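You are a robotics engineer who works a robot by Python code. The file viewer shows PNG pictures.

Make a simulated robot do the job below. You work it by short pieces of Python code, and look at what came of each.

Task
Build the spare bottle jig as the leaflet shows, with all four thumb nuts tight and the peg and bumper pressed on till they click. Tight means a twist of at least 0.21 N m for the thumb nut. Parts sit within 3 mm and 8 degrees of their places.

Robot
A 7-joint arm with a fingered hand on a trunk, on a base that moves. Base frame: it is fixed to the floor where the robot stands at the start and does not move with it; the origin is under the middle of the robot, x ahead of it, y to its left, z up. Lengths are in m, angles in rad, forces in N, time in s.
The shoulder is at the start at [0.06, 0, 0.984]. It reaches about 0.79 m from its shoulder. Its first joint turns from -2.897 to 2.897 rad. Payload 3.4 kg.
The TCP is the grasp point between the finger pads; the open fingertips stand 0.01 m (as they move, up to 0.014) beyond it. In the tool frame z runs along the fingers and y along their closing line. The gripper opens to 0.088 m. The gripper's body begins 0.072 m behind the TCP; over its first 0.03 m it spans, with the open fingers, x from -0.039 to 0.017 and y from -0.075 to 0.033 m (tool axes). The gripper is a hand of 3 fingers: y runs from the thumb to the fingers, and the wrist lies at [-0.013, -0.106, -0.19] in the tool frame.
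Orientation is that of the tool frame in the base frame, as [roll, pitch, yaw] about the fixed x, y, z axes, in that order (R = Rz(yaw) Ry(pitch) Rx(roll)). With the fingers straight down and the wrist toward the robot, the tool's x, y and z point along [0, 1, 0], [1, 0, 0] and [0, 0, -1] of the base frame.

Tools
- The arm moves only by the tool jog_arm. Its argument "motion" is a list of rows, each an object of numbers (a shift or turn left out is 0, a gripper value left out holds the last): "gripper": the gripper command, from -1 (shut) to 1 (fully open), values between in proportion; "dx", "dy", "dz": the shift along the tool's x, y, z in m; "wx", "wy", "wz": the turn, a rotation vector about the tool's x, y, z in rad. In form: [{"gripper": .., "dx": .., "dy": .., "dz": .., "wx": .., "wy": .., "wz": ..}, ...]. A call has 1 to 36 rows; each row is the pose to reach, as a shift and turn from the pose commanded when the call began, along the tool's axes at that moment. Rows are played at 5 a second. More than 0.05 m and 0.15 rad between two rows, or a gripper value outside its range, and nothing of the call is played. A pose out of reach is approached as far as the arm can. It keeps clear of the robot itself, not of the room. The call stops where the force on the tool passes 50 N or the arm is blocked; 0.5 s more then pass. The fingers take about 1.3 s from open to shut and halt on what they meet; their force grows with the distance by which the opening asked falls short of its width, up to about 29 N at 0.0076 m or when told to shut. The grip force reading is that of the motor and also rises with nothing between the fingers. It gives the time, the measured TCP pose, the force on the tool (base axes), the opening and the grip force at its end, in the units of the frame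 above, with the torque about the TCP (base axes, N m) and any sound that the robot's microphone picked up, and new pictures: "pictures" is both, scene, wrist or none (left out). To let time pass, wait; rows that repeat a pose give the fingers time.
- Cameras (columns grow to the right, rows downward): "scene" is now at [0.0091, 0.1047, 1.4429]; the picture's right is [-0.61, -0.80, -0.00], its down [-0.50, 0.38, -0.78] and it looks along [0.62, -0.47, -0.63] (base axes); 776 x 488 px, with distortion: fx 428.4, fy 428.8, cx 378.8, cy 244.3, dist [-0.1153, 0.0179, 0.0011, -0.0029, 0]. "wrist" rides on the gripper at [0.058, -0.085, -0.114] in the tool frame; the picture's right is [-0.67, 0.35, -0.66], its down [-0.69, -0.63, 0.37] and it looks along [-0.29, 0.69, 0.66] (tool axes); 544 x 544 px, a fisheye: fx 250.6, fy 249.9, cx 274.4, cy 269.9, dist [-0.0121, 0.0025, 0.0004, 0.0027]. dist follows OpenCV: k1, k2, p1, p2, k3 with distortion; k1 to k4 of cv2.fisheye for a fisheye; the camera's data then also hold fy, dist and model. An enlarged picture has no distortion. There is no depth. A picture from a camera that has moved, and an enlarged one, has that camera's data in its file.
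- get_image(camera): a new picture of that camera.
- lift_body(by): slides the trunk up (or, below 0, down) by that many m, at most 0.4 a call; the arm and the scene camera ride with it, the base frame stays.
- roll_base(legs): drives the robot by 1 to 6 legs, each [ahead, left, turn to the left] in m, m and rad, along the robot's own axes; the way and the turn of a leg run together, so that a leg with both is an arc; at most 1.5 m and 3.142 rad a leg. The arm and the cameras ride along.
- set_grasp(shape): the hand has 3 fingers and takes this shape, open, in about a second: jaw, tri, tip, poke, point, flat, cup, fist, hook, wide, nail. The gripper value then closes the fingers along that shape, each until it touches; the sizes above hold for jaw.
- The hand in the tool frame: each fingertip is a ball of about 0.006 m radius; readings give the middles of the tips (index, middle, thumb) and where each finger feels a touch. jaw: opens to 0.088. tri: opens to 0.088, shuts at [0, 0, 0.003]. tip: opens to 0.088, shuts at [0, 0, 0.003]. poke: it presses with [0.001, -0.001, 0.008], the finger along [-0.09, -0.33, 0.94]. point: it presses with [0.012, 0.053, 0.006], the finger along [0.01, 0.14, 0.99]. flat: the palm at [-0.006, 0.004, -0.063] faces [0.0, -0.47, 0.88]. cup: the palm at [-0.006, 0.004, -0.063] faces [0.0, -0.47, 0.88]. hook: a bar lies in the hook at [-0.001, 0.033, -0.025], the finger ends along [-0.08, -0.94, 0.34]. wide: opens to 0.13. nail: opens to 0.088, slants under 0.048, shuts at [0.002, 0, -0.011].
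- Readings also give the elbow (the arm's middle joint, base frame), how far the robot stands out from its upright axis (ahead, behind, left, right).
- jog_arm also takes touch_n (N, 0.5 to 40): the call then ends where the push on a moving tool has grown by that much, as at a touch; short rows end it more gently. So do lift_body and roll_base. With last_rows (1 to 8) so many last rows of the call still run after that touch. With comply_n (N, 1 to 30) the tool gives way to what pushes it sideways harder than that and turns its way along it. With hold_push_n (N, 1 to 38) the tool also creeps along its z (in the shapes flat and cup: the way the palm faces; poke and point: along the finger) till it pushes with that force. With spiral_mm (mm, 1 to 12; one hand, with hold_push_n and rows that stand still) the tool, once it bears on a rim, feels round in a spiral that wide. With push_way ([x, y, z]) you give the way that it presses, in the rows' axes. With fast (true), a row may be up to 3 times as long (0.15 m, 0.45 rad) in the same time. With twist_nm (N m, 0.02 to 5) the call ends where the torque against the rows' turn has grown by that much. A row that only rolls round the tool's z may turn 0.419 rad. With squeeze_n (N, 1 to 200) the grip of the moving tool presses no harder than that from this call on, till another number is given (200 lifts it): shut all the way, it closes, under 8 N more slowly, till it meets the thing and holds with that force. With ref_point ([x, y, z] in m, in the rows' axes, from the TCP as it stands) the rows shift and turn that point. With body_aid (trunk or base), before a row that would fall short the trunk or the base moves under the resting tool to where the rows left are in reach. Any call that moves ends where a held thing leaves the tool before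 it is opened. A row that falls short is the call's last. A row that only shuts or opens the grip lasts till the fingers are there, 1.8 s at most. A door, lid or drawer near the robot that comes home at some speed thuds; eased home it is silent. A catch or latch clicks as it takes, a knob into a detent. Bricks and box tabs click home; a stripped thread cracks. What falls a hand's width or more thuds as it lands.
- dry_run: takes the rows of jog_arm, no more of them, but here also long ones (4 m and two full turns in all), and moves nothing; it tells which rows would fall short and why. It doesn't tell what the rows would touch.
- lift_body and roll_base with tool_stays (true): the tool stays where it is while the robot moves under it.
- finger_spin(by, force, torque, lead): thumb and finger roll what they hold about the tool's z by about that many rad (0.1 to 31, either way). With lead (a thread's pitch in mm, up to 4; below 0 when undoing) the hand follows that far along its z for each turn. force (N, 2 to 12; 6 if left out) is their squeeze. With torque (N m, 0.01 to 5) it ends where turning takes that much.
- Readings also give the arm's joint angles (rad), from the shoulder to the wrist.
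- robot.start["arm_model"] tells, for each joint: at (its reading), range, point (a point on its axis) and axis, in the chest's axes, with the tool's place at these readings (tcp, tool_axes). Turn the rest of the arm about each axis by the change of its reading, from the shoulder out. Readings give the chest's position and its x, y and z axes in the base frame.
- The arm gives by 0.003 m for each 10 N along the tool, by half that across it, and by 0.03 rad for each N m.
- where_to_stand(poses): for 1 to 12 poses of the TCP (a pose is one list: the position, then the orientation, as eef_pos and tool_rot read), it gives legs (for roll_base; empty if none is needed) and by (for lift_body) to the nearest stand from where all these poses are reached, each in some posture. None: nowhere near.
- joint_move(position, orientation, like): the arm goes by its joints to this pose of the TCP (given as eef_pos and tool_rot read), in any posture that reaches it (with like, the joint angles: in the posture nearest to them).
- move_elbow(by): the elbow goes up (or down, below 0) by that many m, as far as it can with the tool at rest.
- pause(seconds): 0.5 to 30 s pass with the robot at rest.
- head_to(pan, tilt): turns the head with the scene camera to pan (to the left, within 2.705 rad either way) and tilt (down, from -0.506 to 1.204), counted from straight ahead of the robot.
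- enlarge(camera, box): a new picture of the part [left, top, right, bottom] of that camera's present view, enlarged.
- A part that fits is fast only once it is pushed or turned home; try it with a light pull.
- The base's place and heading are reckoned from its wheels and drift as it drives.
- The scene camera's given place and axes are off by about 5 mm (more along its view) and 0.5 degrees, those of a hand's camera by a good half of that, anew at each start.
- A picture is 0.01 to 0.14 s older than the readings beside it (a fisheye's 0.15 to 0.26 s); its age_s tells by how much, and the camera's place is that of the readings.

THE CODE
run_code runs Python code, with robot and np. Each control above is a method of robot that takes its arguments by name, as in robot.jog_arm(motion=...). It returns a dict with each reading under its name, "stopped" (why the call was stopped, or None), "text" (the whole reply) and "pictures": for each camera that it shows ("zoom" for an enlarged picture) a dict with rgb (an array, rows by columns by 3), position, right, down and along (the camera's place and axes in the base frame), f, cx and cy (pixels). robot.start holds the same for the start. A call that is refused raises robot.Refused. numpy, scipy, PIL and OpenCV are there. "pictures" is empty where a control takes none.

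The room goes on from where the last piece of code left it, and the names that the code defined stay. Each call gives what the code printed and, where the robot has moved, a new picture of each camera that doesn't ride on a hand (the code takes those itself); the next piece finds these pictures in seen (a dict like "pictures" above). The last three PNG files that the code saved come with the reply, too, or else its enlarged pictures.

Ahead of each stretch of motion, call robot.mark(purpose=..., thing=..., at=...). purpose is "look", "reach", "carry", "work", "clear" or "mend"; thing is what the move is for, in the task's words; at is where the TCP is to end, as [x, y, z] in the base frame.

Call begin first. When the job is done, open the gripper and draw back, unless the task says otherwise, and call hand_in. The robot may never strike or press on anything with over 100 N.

Request:
begin()

```text
The code runs in /workdir/runs/start0.
time_s: 0.0
eef_pos: [0.23, -0.3053, 1.1524]
tool_rot: [3.141, 0.0, 1.571]
wrist_force: [0.4, 0.1, 0.9]
wrist_torque: [0.0, -0.03, -0.03]
grip_width: 0.0875
gripper_force: 0.0
shape: jaw
fingertips: [[0.0056, 0.0493, 0.002], [-0.0094, 0.0504, 0.0027], [0.0001, -0.0501, 0.0006]]
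joint angles: [0.757, -0.035, -0.592, 1.393, 0.609, 1.607, -1.274]
elbow: [0.0596, -0.0286, 1.2453]
trunk travel left (down, up): [-0.457, 0.133]
robot x, y, heading: [-0.0029, 0.001, -0.0]
stands out: [0.293, 0.245, 0.238, 0.361]
chest position: [-0.0013, 0.0, 0.9824]
chest axes: [[1.0, 0.0, 0.0008], [0.0, 1.0, -0.0001], [-0.0008, 0.0001, 1.0]]
head pan, tilt: [-0.651, 0.682]
at 0 s; pictures: scene
```

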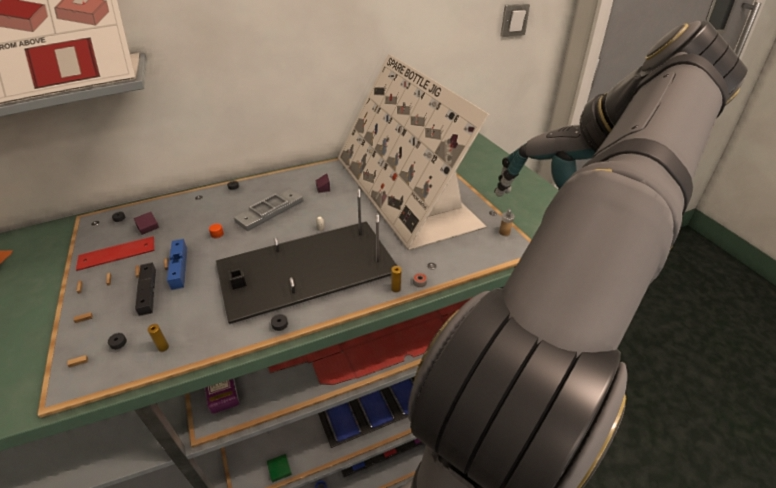

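```python
print(robot.start.keys())
print(robot.start.get("arm_model"))
r=robot.enlarge(camera="scene", box=[330,45,500,255])
z=r['pictures']['zoom']
print({k:v for k,v in z.items() if k!='rgb'}, z['rgb'].shape)
print(r['text'])
```

```text
dict_keys(['stopped', 'text', 'time_s', 'eef_pos', 'tool_rot', 'wrist_force', 'wrist_torque', 'grip_width', 'gripper_force', 'shape', 'fingertips', 'joint angles', 'elbow', 'trunk travel left (down, up)', 'robot x, y, heading', 'stands out', 'chest position', 'chest axes', 'head pan, tilt', 'pictures', 'arm_model'])
{'at': [0.75782, -0.03403, -0.59202, 1.39277, 0.60912, 1.60745, -1.27461], 'range': [[-2.86234, 2.86234], [-1.46608, 2.05949], [-2.56563, 2.56563], [0.03491, 2.56563], [-2.86234, 2.86234], [-2.00713, 2.00713], [-3.00197, 3.00197]], 'point': [[0.0607, -0.0001, -0.1532], [0.0608, -0.0001, 0.0003], [0.0589, 0.0017, 0.0784], [0.0621, -0.0274, 0.2615], [0.0809, -0.1158, 0.3154], [0.1255, -0.3176, 0.3586], [0.1676, -0.3176, 0.3026]], 'axis': [[-0.0008, 0.0001, -1.0], [0.6874, 0.7263, -0.0005], [-0.0239, 0.0233, 0.9994], [0.9755, 0.2193, 0.0182], [0.2111, -0.9558, 0.2046], [0.7644, 0.2918, 0.5748], [0.601, 0.0, -0.7992]], 'slides': [False, False, False, False, False, False, False], 'tcp': [0.2312, -0.305, 0.1686], 'tool_axes': [[0.0, 1.0, 0.0], [1.0, 0.0, -0.001], [-0.001, 0.0, -1.0]]}
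{'position': array([0.0091, 0.1047, 1.4429]), 'right': array([-6.055e-01, -7.958e-01, -4.000e-04]), 'down': array([-0.5017,  0.3821, -0.7761]), 'along': array([ 0.6178, -0.4697, -0.6306]), 'f': 958.4, 'cx': 302.3, 'cy': 463.2, 'age_s': 0.113} (487, 776, 3)
2.24 times; it has an f, cx and cy of its own
at 0 s; pictures: 002_zoom.png
```

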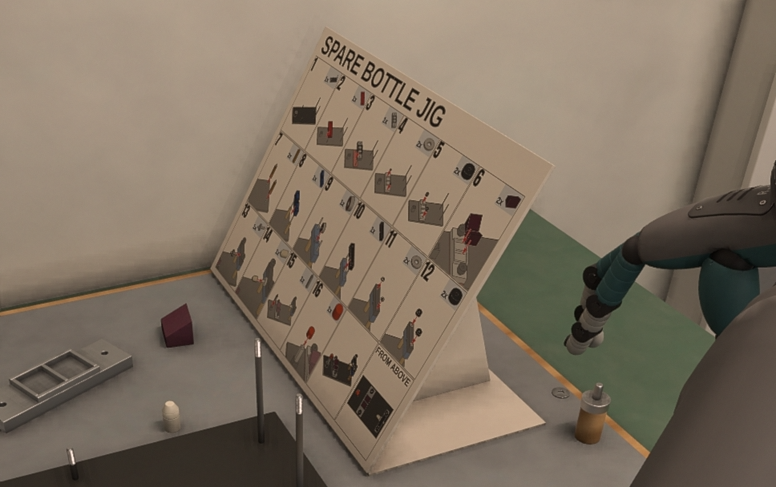

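```python
import cv2
from PIL import Image
def save(a,name): Image.fromarray(np.clip(a,0,255).astype(np.uint8)).save(name)
def zoom(cam,box):
    return robot.enlarge(camera=cam, box=[float(b) for b in box])['pictures']['zoom']
def proj(p,P):
    P=np.atleast_2d(P)-np.array(p['position'])
    x=P@np.array(p['right']);y=P@np.array(p['down']);z=P@np.array(p['along'])
    return np.stack([x/z*p['f']+p['cx'],y/z*p['f']+p['cy']],-1)
def ray(p,u,v):
    d=np.array(p['right'])*(u-p['cx'])/p['f']+np.array(p['down'])*(v-p['cy'])/p['f']+np.array(p['along'])
    return d/np.linalg.norm(d)
def hit(p,u,v,z):
    d=ray(p,u,v);o=np.array(p['position'])
    return o+d*(z-o[2])/d[2]
z0=z
print({k:v for k,v in robot.start['pictures']['scene'].items() if k!='rgb'})
zs=[]
for box in [[360,55,490,135],[345,115,475,195],[335,165,465,250]]:
    zs.append(zoom('scene',box))
    print({k:v for k,v in zs[-1].items() if k!='rgb'})
```

```text
{'position': array([0.0091, 0.1047, 1.4429]), 'right': array([-6.055e-01, -7.958e-01, -4.000e-04]), 'down': array([-0.5017,  0.3821, -0.7761]), 'along': array([ 0.6178, -0.4697, -0.6306]), 'f': 428.4, 'cx': 378.8, 'cy': 244.3, 'fy': 428.8, 'dist': array([-0.1153,  0.0179,  0.0011, -0.0029,  0.    ]), 'model': 'radial', 'age_s': 0.113}
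{'position': array([0.0091, 0.1047, 1.4429]), 'right': array([-6.055e-01, -7.958e-01, -4.000e-04]), 'down': array([-0.5017,  0.3821, -0.7761]), 'along': array([ 0.6178, -0.4697, -0.6306]), 'f': 2436.0, 'cx': 113.8, 'cy': 1113.4, 'age_s': 0.113}
{'position': array([0.0091, 0.1047, 1.4429]), 'right': array([-6.055e-01, -7.958e-01, -4.000e-04]), 'down': array([-0.5017,  0.3821, -0.7761]), 'along': array([ 0.6178, -0.4697, -0.6306]), 'f': 2513.7, 'cx': 199.9, 'cy': 774.7, 'age_s': 0.113}
{'position': array([0.0091, 0.1047, 1.4429]), 'right': array([-6.055e-01, -7.958e-01, -4.000e-04]), 'down': array([-0.5017,  0.3821, -0.7761]), 'along': array([ 0.6178, -0.4697, -0.6306]), 'f': 2433.2, 'cx': 265.2, 'cy': 455.0, 'age_s': 0.113}
at 0 s; pictures: 003_zoom.png, 004_zoom.png, 005_zoom.png
```

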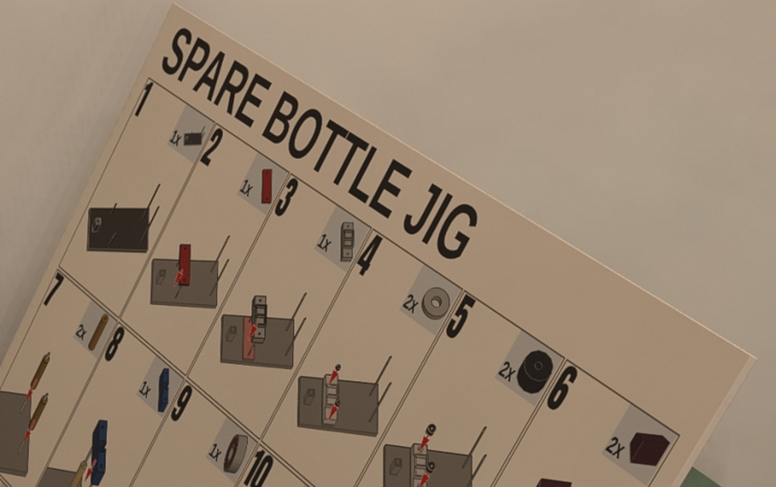

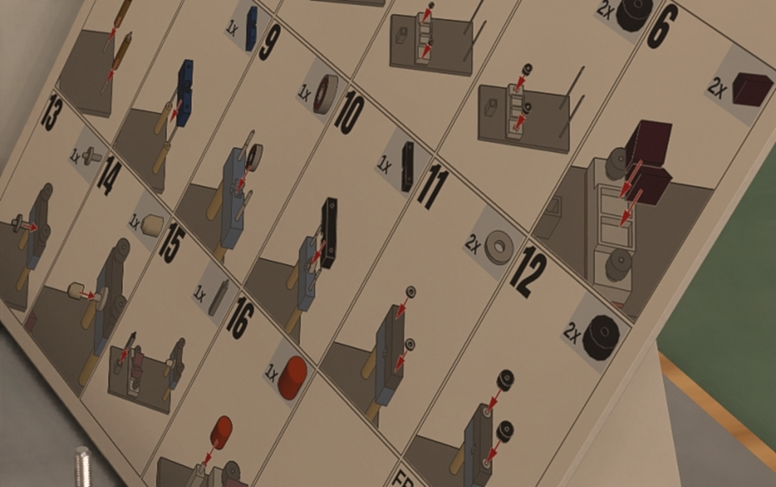

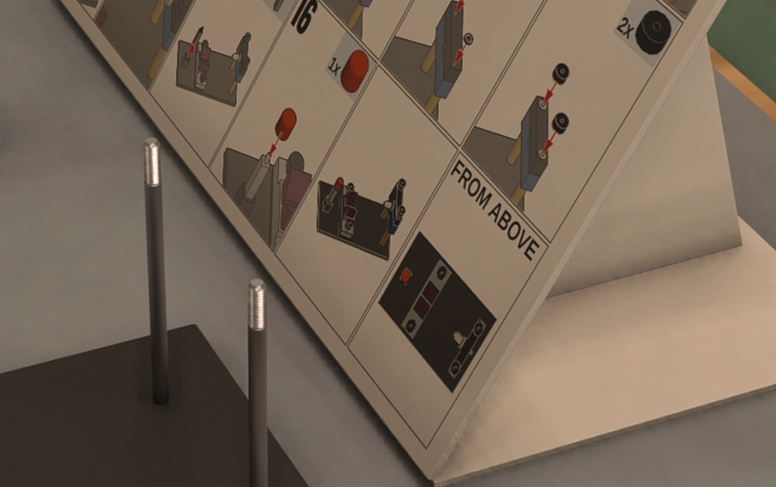

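```python
def norm(p,uv):
    uv=np.array(uv,float); return (uv-[p['cx'],p['cy']])/p['f']
tiles=[]
for y in range(40,260,60):
    for x in (330,400):
        tiles.append(zoom('scene',[x,y,x+120,y+75]))
def mosaic(tiles,N):
    # N: HxWx2 normalized coords
    out=np.zeros(N.shape[:2]+(3,));W=np.zeros(N.shape[:2])
    for t in tiles:
        u=(N[...,0]*t['f']+t['cx']).astype(np.float32);v=(N[...,1]*t['f']+t['cy']).astype(np.float32)
        h,w=t['rgb'].shape[:2]
        im=cv2.remap(t['rgb'],u,v,cv2.INTER_CUBIC).astype(float)
        wt=np.clip(np.minimum(np.minimum(u-2,w-3-u),np.minimum(v-2,h-3-v))/20,0,1)
        out+=im*wt[...,None];W+=wt
    return out/np.maximum(W,1e-6)[...,None]
c=norm(z0,[(325,28),(553,166),(372,474),(211,270)])
# recover aspect
rs=[np.append(k,1) for k in c]
A=np.stack([rs[1],-rs[2],rs[3]],1); s=np.linalg.solve(A,rs[0]); 
P0=rs[0];P1=rs[1]*s[0];P2=rs[2]*s[1];P3=rs[3]*s[2]
print(np.linalg.norm(P1-P0),np.linalg.norm(P3-P0),(P1-P0)@(P3-P0))
Wd=2400;Hd=int(Wd*np.linalg.norm(P3-P0)/np.linalg.norm(P1-P0))
H=cv2.getPerspectiveTransform(np.float32([[0,0],[Wd,0],[Wd,Hd],[0,Hd]]),np.float32(c))
g=np.stack(np.meshgrid(np.arange(Wd),np.arange(Hd)),-1).astype(np.float32)
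N=cv2.perspectiveTransform(g,H)
L=mosaic(tiles,N)
L=np.clip(L*np.array([1.35,1.55,1.85]),0,255)
L=255*(L/255)**0.8
print(L.shape)
a=int(Hd*0.1);b=(Hd-a)//3
save(L[a-20:a+b+20],'l1.png');save(L[a+b-40:a+2*b+20],'l2.png');save(L[a+2*b-60:],'l3.png')
```

```text
0.39911446455785193 0.28381164430110534 0.004326512043516591
(1706, 2400, 3)
at 0 s; pictures: none, as the robot has not moved
```

```python
import os
print(os.getcwd(), os.listdir('.'))
```

```text
/workdir/runs/start0 ['l1.png', 'now.json', '.link', 'l2.png', '.new', 'l3.png', '.mark', '.shown', 'printed.txt', 'pics']
at 0 s; pictures: none, as the robot has not moved
```

View /workdir/runs/start0/l1.png

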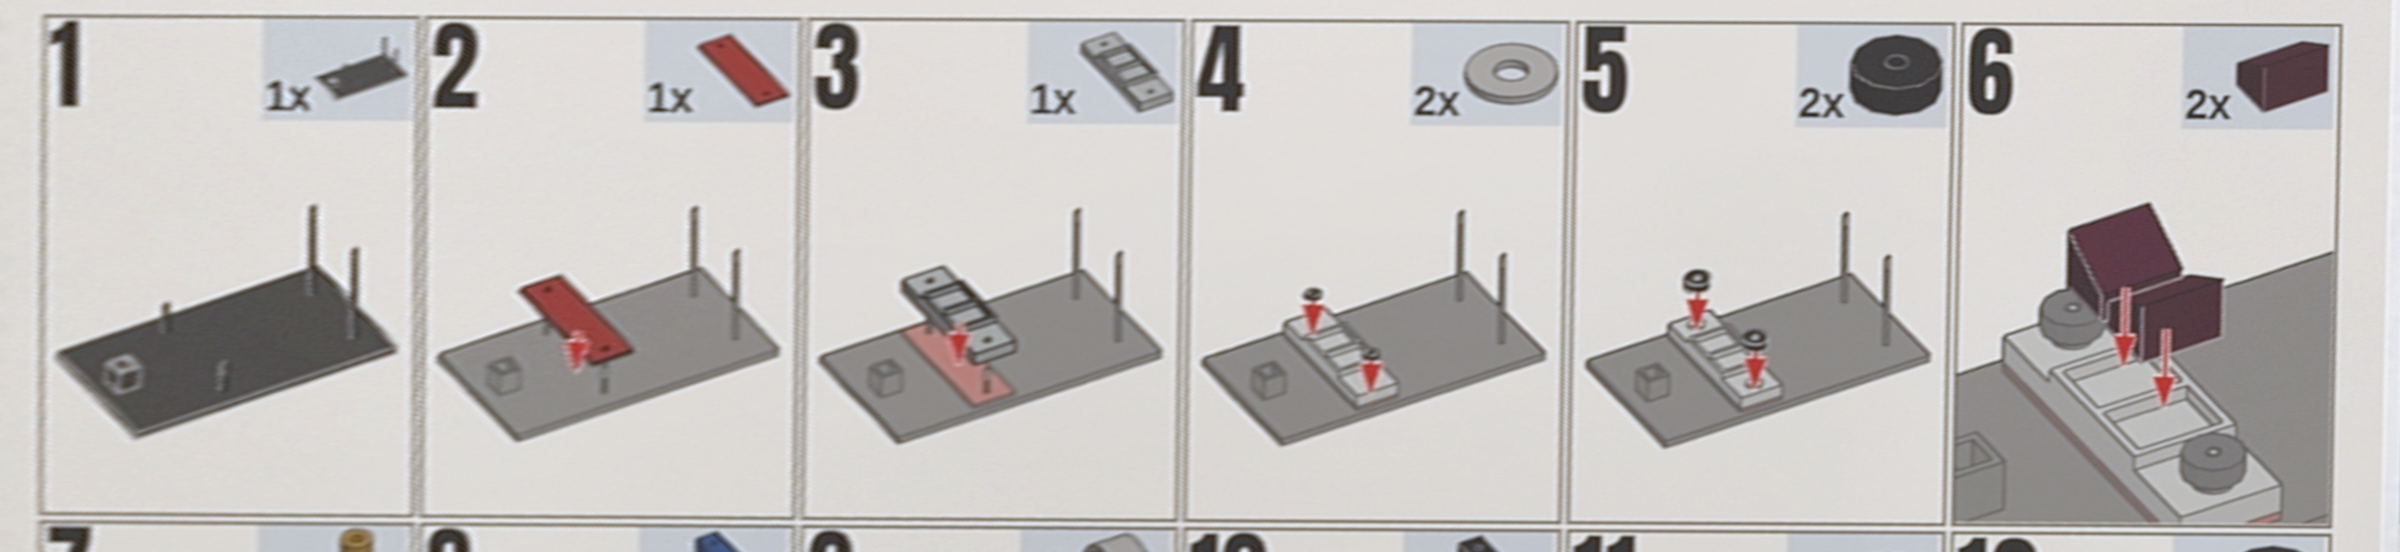

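View /workdir/runs/start0/l2.png

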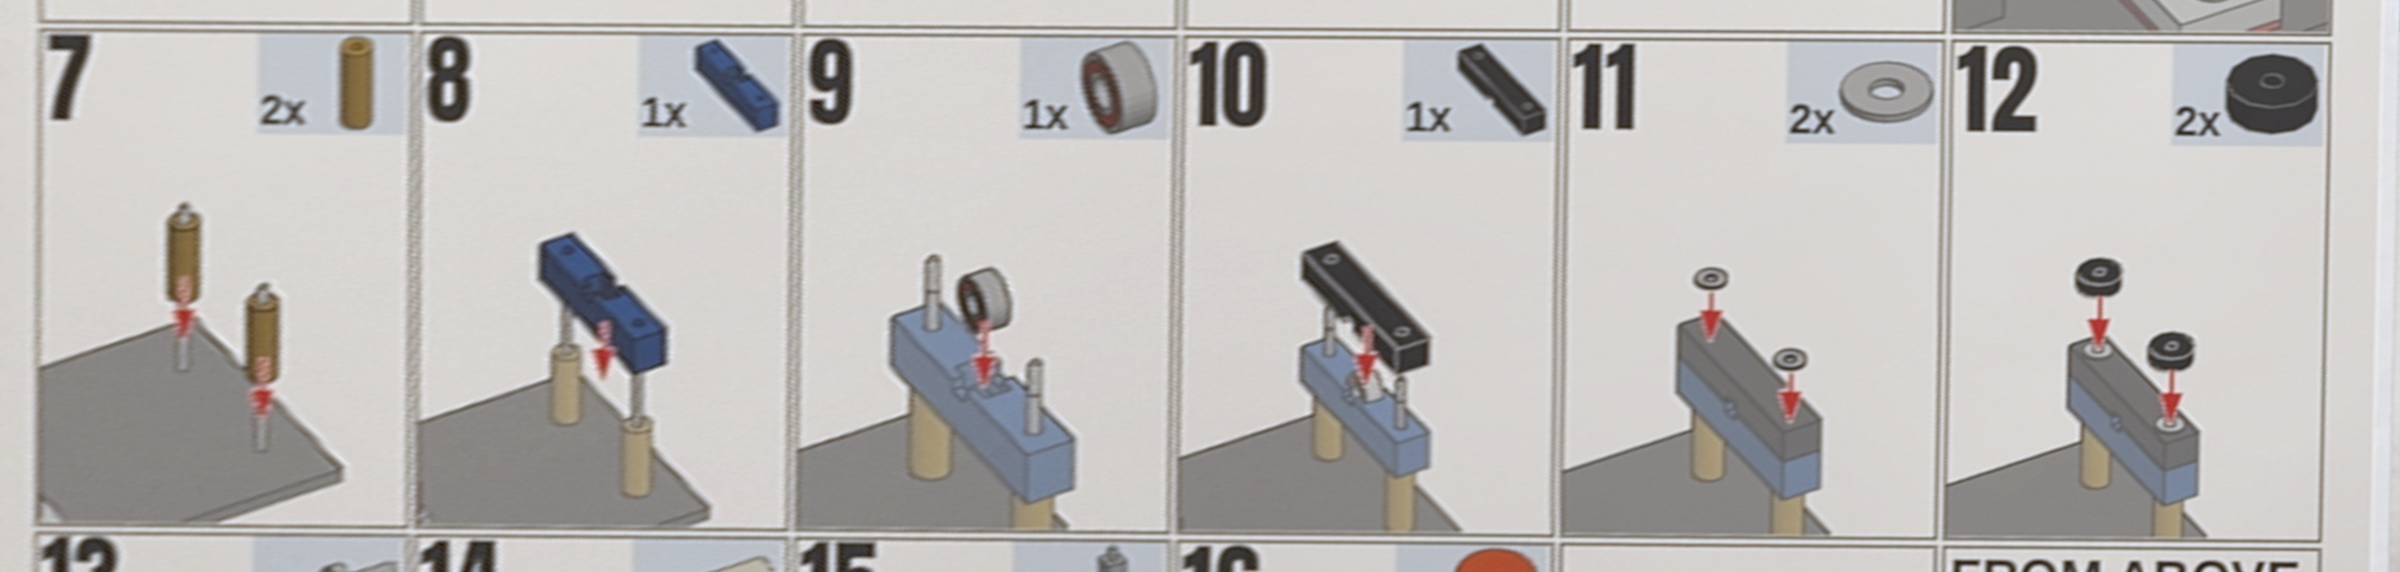

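View /workdir/runs/start0/l3.png

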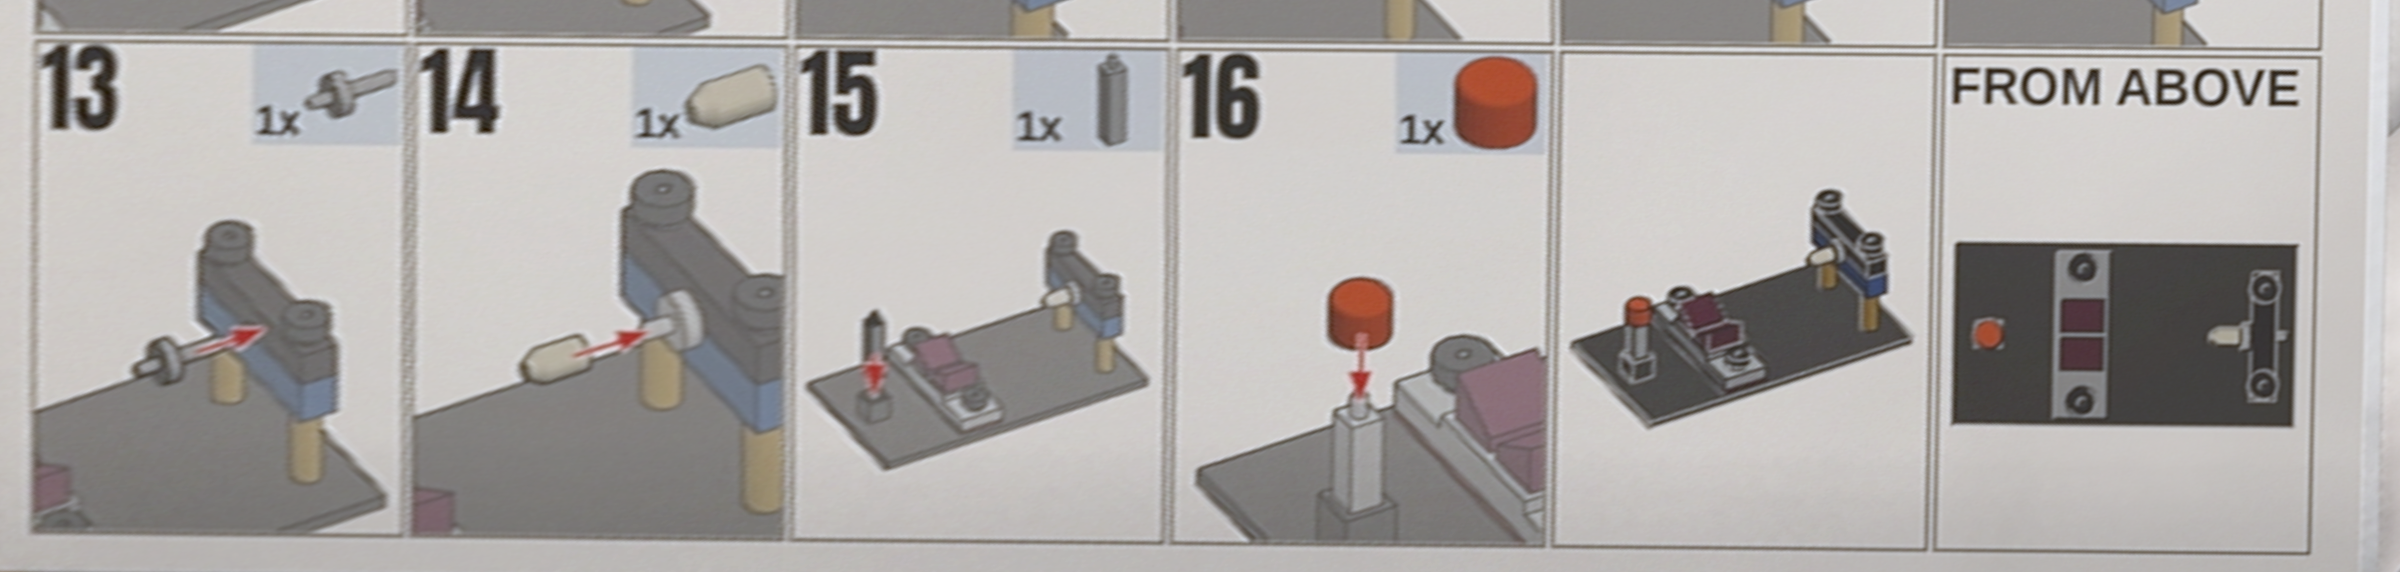

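```python
za=zoom('scene',[55,180,235,300]); zb=zoom('scene',[40,280,220,390]); zc=zoom('scene',[190,160,370,275])
```

```text
at 0 s; pictures: 014_zoom.png, 015_zoom.png, 016_zoom.png
```

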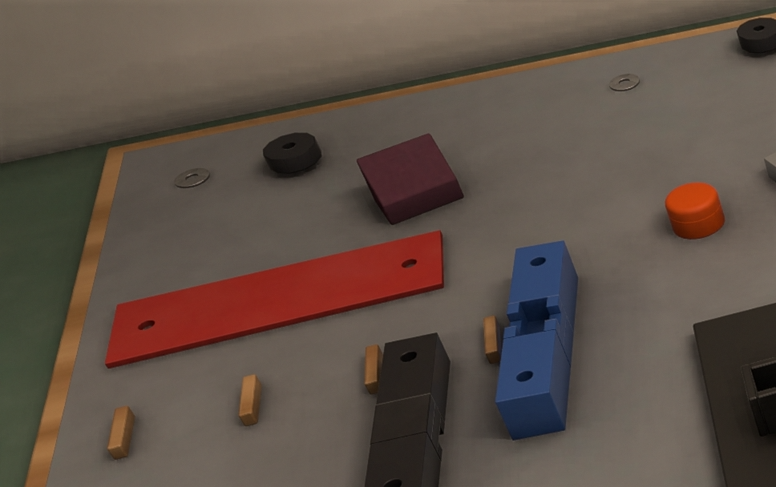

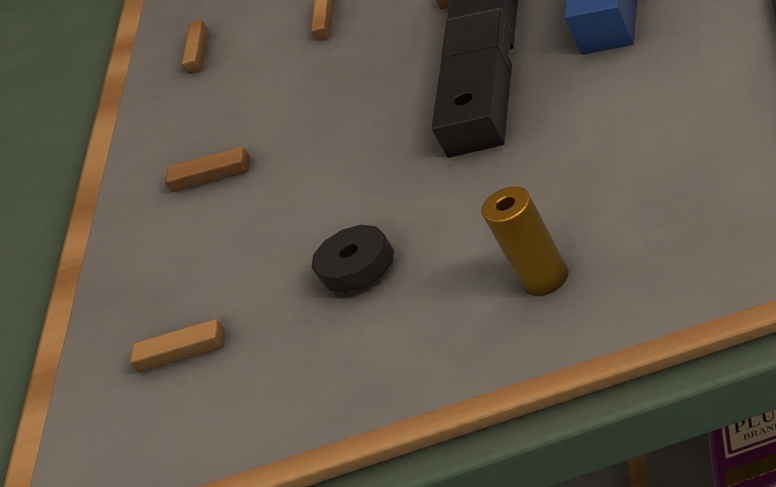

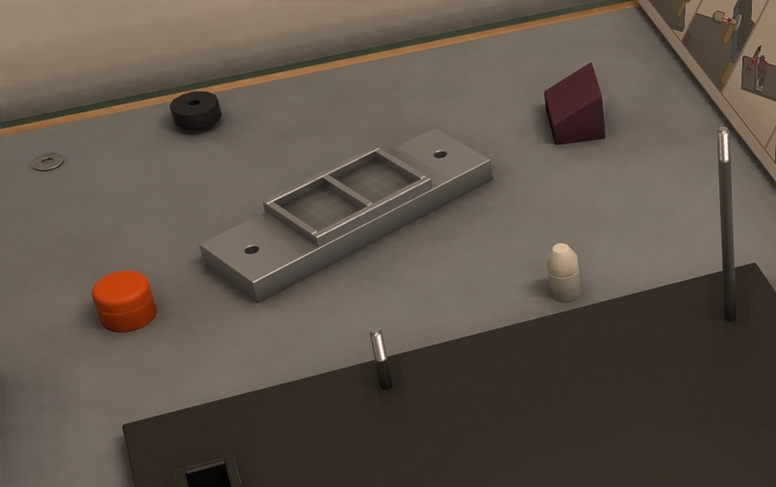

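```python
zd=zoom('scene',[200,235,380,345]); ze=zoom('scene',[340,200,460,310]); zf=zoom('scene',[450,185,560,260])
```

```text
at 0 s; pictures: 017_zoom.png, 018_zoom.png, 019_zoom.png
```

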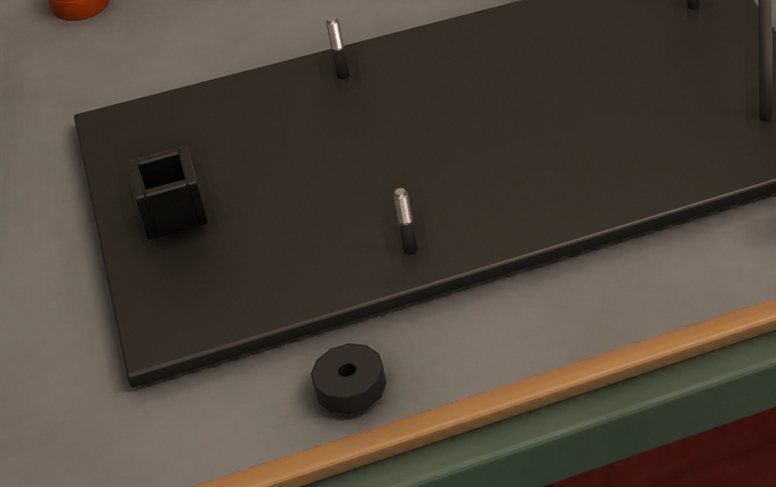

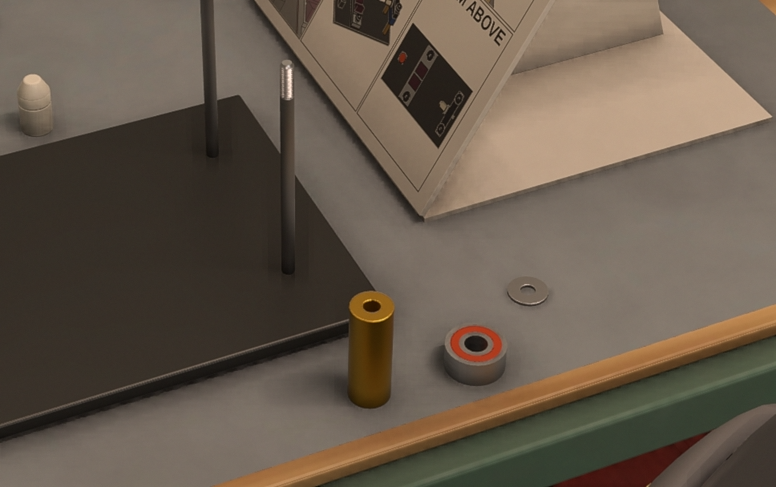

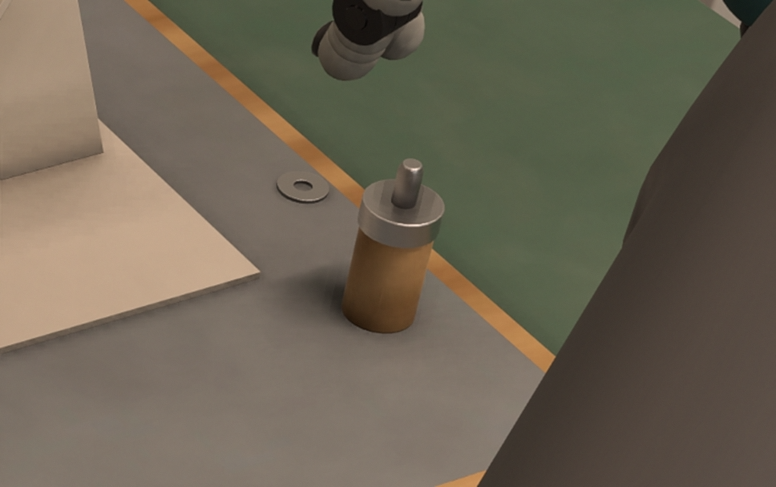

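```python
w0=robot.get_image(camera='wrist')['pictures']['wrist']
print({k:v for k,v in w0.items() if k!='rgb'})
save(cv2.resize(w0['rgb'],None,fx=1.6,fy=1.6,interpolation=cv2.INTER_CUBIC),'w.png')
```

```text
{'position': array([ 0.143 , -0.2469,  1.2664]), 'right': array([ 0.3488, -0.6675,  0.6578]), 'down': array([-0.6289, -0.6872, -0.3638]), 'along': array([ 0.6949, -0.2868, -0.6595]), 'f': 250.6, 'cx': 274.4, 'cy': 269.9, 'fy': 249.9, 'dist': array([-0.0121,  0.0025,  0.0004,  0.0027]), 'model': 'fisheye', 'age_s': 0.166}
at 0 s; pictures: w.png
```

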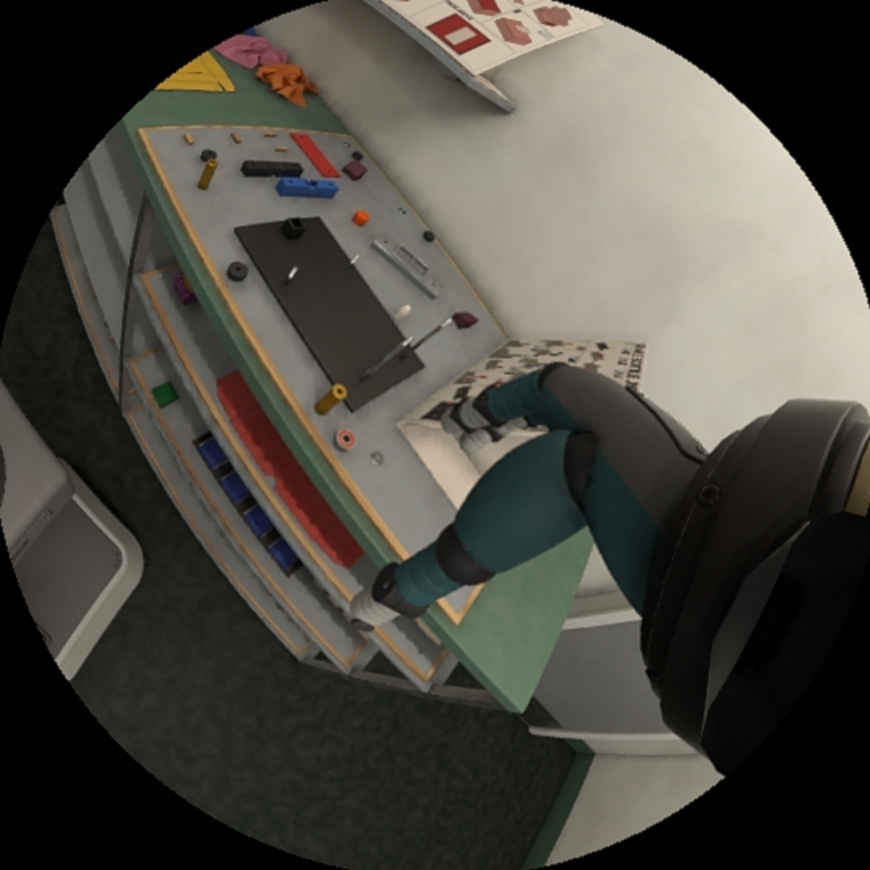

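```python
wa=zoom('wrist',[170,180,290,300]); wb=zoom('wrist',[90,70,230,210]); wc=zoom('wrist',[200,110,320,230])
for p in (wa,wb,wc): print({k:v for k,v in p.items() if k!='rgb'},p['rgb'].shape)
```

```text
{'position': array([ 0.143 , -0.2469,  1.2664]), 'right': array([ 0.3488, -0.6675,  0.6578]), 'down': array([-0.6289, -0.6872, -0.3638]), 'along': array([ 0.6949, -0.2868, -0.6595]), 'f': 1022.6, 'cx': 477.0, 'cy': 411.8, 'age_s': 0.166} (544, 544, 3)
{'position': array([ 0.143 , -0.2469,  1.2664]), 'right': array([ 0.3488, -0.6675,  0.6578]), 'down': array([-0.6289, -0.6872, -0.3638]), 'along': array([ 0.6949, -0.2868, -0.6595]), 'f': 464.7, 'cx': 617.4, 'cy': 658.7, 'age_s': 0.166} (544, 544, 3)
{'position': array([ 0.143 , -0.2469,  1.2664]), 'right': array([ 0.3488, -0.6675,  0.6578]), 'down': array([-0.6289, -0.6872, -0.3638]), 'along': array([ 0.6949, -0.2868, -0.6595]), 'f': 882.0, 'cx': 335.9, 'cy': 686.2, 'age_s': 0.166} (544, 544, 3)
at 0 s; pictures: 021_zoom.png, 022_zoom.png, 023_zoom.png
```

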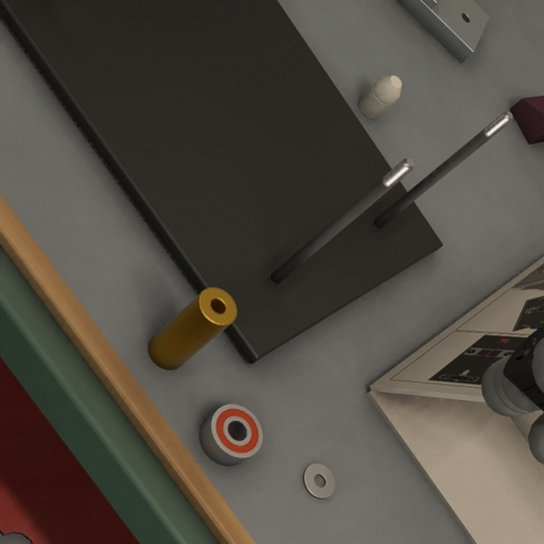

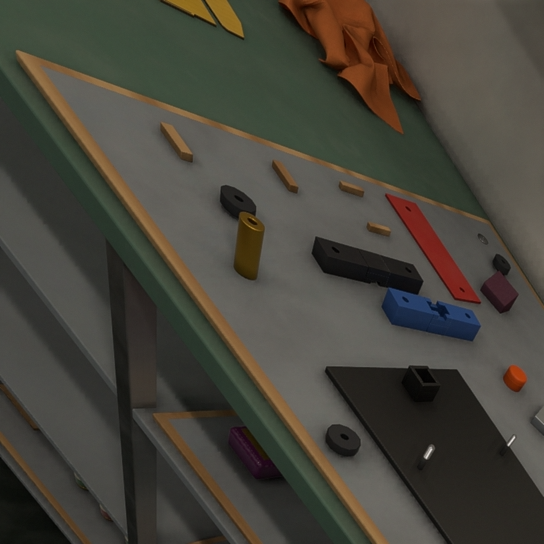

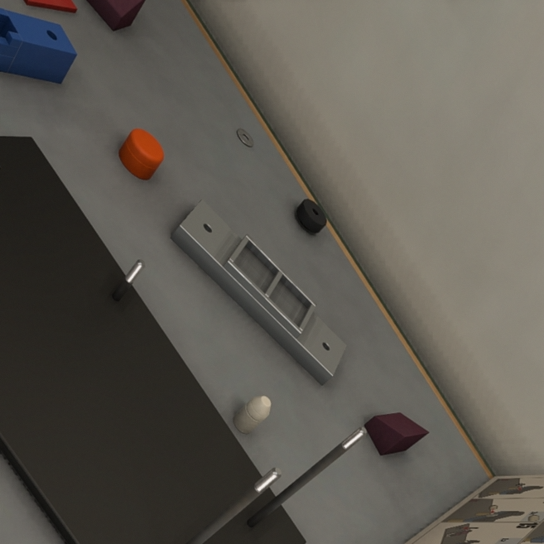

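```python
def tri(obs):
    A=np.zeros((3,3));b=np.zeros(3);R=[]
    for p,u,v in obs:
        d=ray(p,u,v);o=np.array(p['position']);M=np.eye(3)-np.outer(d,d);A+=M;b+=M@o;R.append((M,o))
    X=np.linalg.solve(A,b)
    return X,[round(float(np.linalg.norm(M@(X-o)))*1000,1) for M,o in R]
np.set_printoptions(precision=4,suppress=True,linewidth=160)
for n,o in dict(washer=[(ze,528,289),(wa,319,481)],bear=[(ze,476,343),(wa,237,430)],spacerR=[(ze,372,305),(wa,218,305)],
 rodN_bot=[(ze,288,271),(wa,277,279)],rodN_top=[(ze,286,62),(wa,409,163)],rodF_bot=[(ze,212,154),(wa,380,223)],rodF_top=[(zc,724,130),(wa,508,117)],
 plateFR=[(ze,240,96),(wa,442,244)],peg=[(zc,561,248),(wa,395,82)],washF=[(zc,48,161),(wc,245,137)],crL=[(zc,252,249),(wc,208,228)],crR=[(zc,440,154),(wc,326,346)],
 spL=[(zb,506,203),(wb,252,220)],nutN=[(zd,347,369),(wb,344,436)],plateNL=[(zd,129,375),(wb,326,368)],plateFL=[(zd,75,116),(wb,457,370)],
 studN=[(zd,401,191),(wb,432,447)],studF=[(zd,333,21),(wc,140,263)],redL=[(za,147,325),(wb,409,209)],redR=[(za,409,263),(wb,461,290)]).items():
    print(n,*tri(o))
```

```text
washer [ 0.4467 -0.3627  0.8727] [3.0, 3.0]
bear [ 0.4279 -0.3138  0.8822] [2.5, 2.5]
spacerR [ 0.4432 -0.2673  0.9186] [2.6, 2.6]
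rodN_bot [ 0.5209 -0.2826  0.8746] [2.4, 2.4]
rodN_top [ 0.521  -0.2818  0.9891] [3.6, 3.6]
rodF_bot [ 0.6131 -0.3054  0.874 ] [2.5, 2.5]
rodF_top [ 0.6127 -0.3052  0.9874] [3.7, 3.7]
plateFR [ 0.6411 -0.3428  0.8758] [3.0, 3.0]
peg [ 0.6956 -0.2549  0.8927] [3.6, 3.6]
washF [ 0.998  -0.0771  0.8622] [3.1, 3.1]
crL [ 0.8192 -0.1315  0.8758] [3.0, 3.0]
crR [ 0.8412 -0.2583  0.8764] [3.4, 3.4]
spL [0.5774 0.1316 0.9119] [1.8, 1.8]
nutN [ 0.4981 -0.0525  0.8783] [2.3, 2.3]
plateNL [0.5555 0.0179 0.8701] [3.0, 3.0]
plateFL [ 0.7275 -0.0235  0.8694] [2.5, 2.5]
studN [ 0.5468 -0.1076  0.9079] [3.0, 3.0]
studF [ 0.6715 -0.1378  0.9072] [3.0, 3.0]
redL [0.9164 0.209  0.8622] [1.8, 1.8]
redR [0.8822 0.0834 0.8635] [3.4, 3.4]
at 0 s; pictures: none, as the robot has not moved
```

```python
def topview(tiles,z,x0,x1,y0,y1,res=0.001,R=np.eye(2),O=(0,0),grid=0.05,gain=1.5):
    xs=np.arange(x1,x0,-res);ys=np.arange(y1,y0,-res)
    X,Y=np.meshgrid(xs,ys,indexing='ij')
    XY=np.stack([X,Y],-1)@R.T+np.array(O)
    P=np.concatenate([XY,np.full(X.shape+(1,),z)],-1)
    t=tiles[0];Q=P-np.array(t['position'])
    zz=Q@np.array(t['along']);N=np.stack([Q@np.array(t['right'])/zz,Q@np.array(t['down'])/zz],-1)
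    im=np.clip(mosaic(tiles,N)*gain,0,255).astype(np.uint8).copy()
    if grid:
        for x in np.arange(np.ceil(x0/grid)*grid,x1,grid):
            r=int(round((x1-x)/res));im[max(r,0):r+1,::4]=(0,255,255);cv2.putText(im,'%.2f'%x,(0,r-2),0,0.4,(255,255,0),1)
        for y in np.arange(np.ceil(y0/grid)*grid,y1,grid):
            c=int(round((y1-y)/res));im[::4,max(c,0):c+1]=(0,255,255);cv2.putText(im,'%.2f'%y,(c+2,10),0,0.4,(255,255,0),1)
    return im
T0=[]
for y in range(130,430,95):
    for x in range(20,560,150):
        T0.append(zoom('scene',[x,y,x+175,y+110]))
im=topview(T0,0.865,0.25,1.15,-0.8,0.4,res=0.001,grid=0.1)
save(im,'top.png')
```

```text
Traceback (most recent call last):
  File "code10", line 19, in <module>
    T0.append(zoom('scene',[x,y,x+175,y+110]))
              ~~~~^^^^^^^^^^^^^^^^^^^^^^^^^^^
  File "code2", line 6, in zoom
    return robot.enlarge(camera=cam, box=[float(b) for b in box])['pictures']['zoom']
           ~~~~~~~~~~~~~^^^^^^^^^^^^^^^^^^^^^^^^^^^^^^^^^^^^^^^^^
Refused: 525.0 is not a number from 0 to 488
at 0 s; pictures: 033_zoom.png, 034_zoom.png, 035_zoom.png
```

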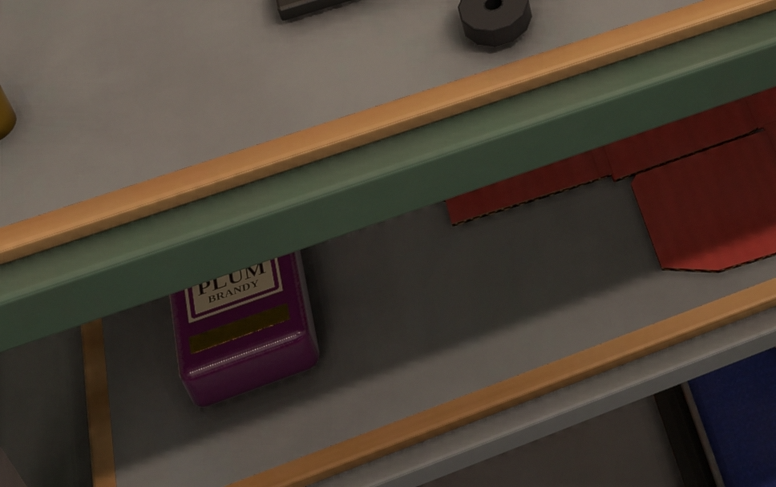

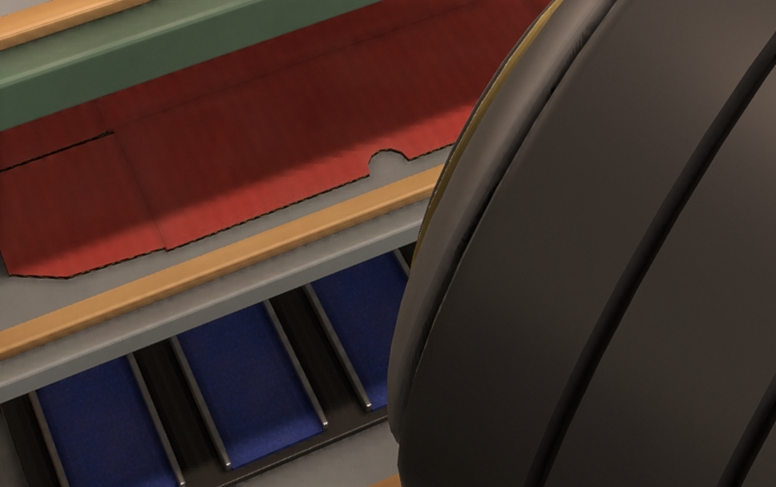

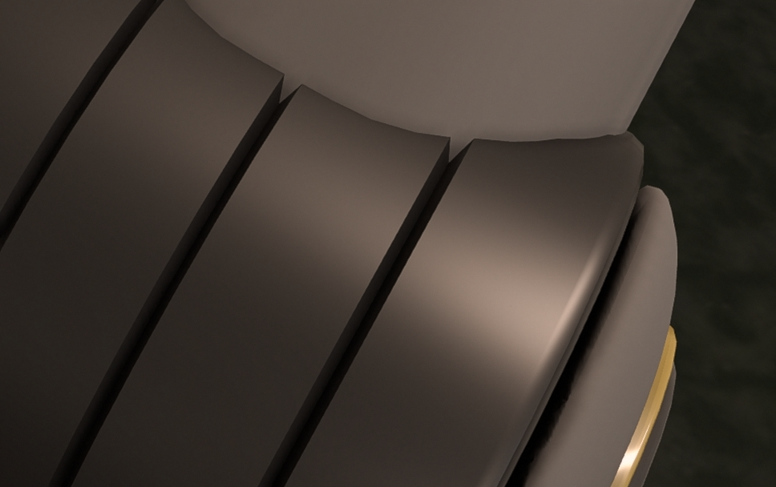

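```python
im=topview(T0,0.865,0.25,1.15,-0.8,0.4,res=0.0011,grid=0.1)
save(im,'top.png')
```

```text
at 0 s; pictures: top.png
```

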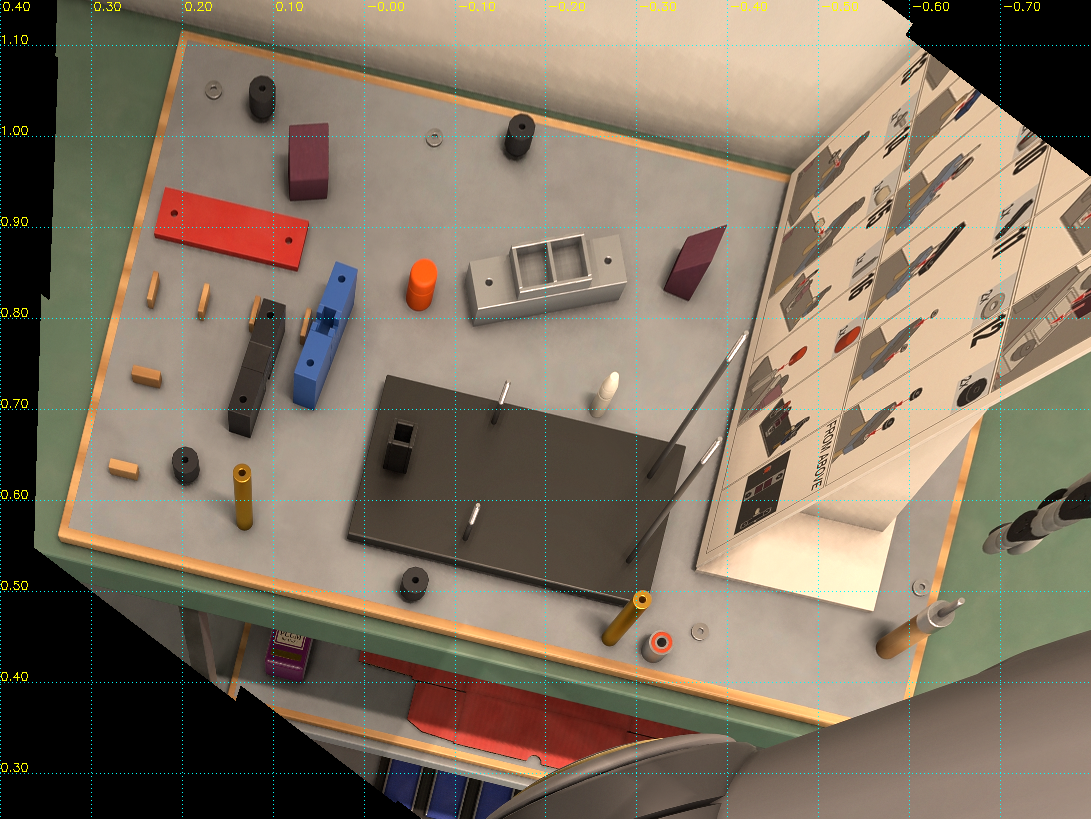

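```python
from scipy.spatial.transform import Rotation as Rot
TH=-0.226
def Rz(a): return Rot.from_rotvec([0,0,a]).as_matrix()
def Rdown(yaw,tilt=0,side=0):
    # yaw: heading of tool y; tilt>0: fingers lean away from wrist (forward)
    return Rz(yaw)@np.array([[0,1,0],[1,0,0],[0,0,-1.]])@Rot.from_rotvec([-tilt,0,0]).as_matrix()@Rot.from_rotvec([0,side,0]).as_matrix()
def rpy(R): return Rot.from_matrix(R).as_euler('xyz')
def Rm(e): return Rot.from_euler('xyz',e).as_matrix()
print(Rdown(0,0.3))
for P in [(1.05,0.165),(1.0,-0.078),(0.995,-0.168),(0.96,0.06),(0.9,0.145)]:
  for t in (0,0.2,0.4):
    r=robot.where_to_stand(poses=[[P[0],P[1],0.875]+list(rpy(Rdown(TH,t)))])
    print(P,t,r['text'].replace('\n',' | '))
```

```text
[[ 0.      0.9553  0.2955]
 [ 1.      0.      0.    ]
 [ 0.      0.2955 -0.9553]]
(1.05, 0.165) 0 legs: None | by: None
(1.05, 0.165) 0.2 legs: None | by: None
(1.05, 0.165) 0.4 legs: None | by: None
(1.0, -0.078) 0 legs: None | by: None
(1.0, -0.078) 0.2 legs: None | by: None
(1.0, -0.078) 0.4 legs: None | by: None
(0.995, -0.168) 0 legs: None | by: None
(0.995, -0.168) 0.2 legs: None | by: None
(0.995, -0.168) 0.4 legs: None | by: None
(0.96, 0.06) 0 legs: None | by: None
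(0.96, 0.06) 0.2 legs: None | by: None
(0.96, 0.06) 0.4 legs: [[0.225, 0.225, 0.0], [0.0, 0.0, -0.262]] | by: 0.0
(0.9, 0.145) 0 legs: [[0.225, 0.225, 0.0], [0.0, 0.0, -0.262]] | by: 0.1
(0.9, 0.145) 0.2 legs: [[0.225, 0.225, 0.0], [0.0, 0.0, -0.262]] | by: 0.0
(0.9, 0.145) 0.4 legs: [[0.225, 0.225, 0.0], [0.0, 0.0, -0.262]] | by: 0.0
at 0 s; pictures: scene
```

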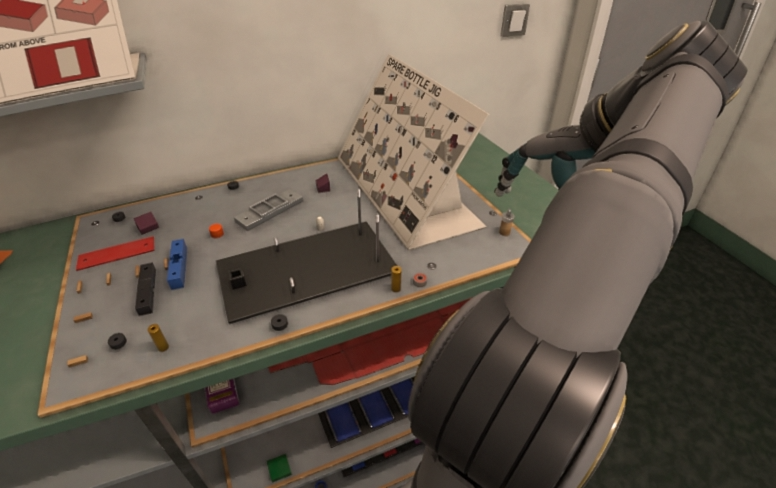

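```python
wd=zoom('wrist',[0,220,200,420]); we=zoom('wrist',[120,290,330,500]); zg=zoom('scene',[100,330,440,488])
```

```text
at 0 s; pictures: 052_zoom.png, 053_zoom.png, 054_zoom.png
```

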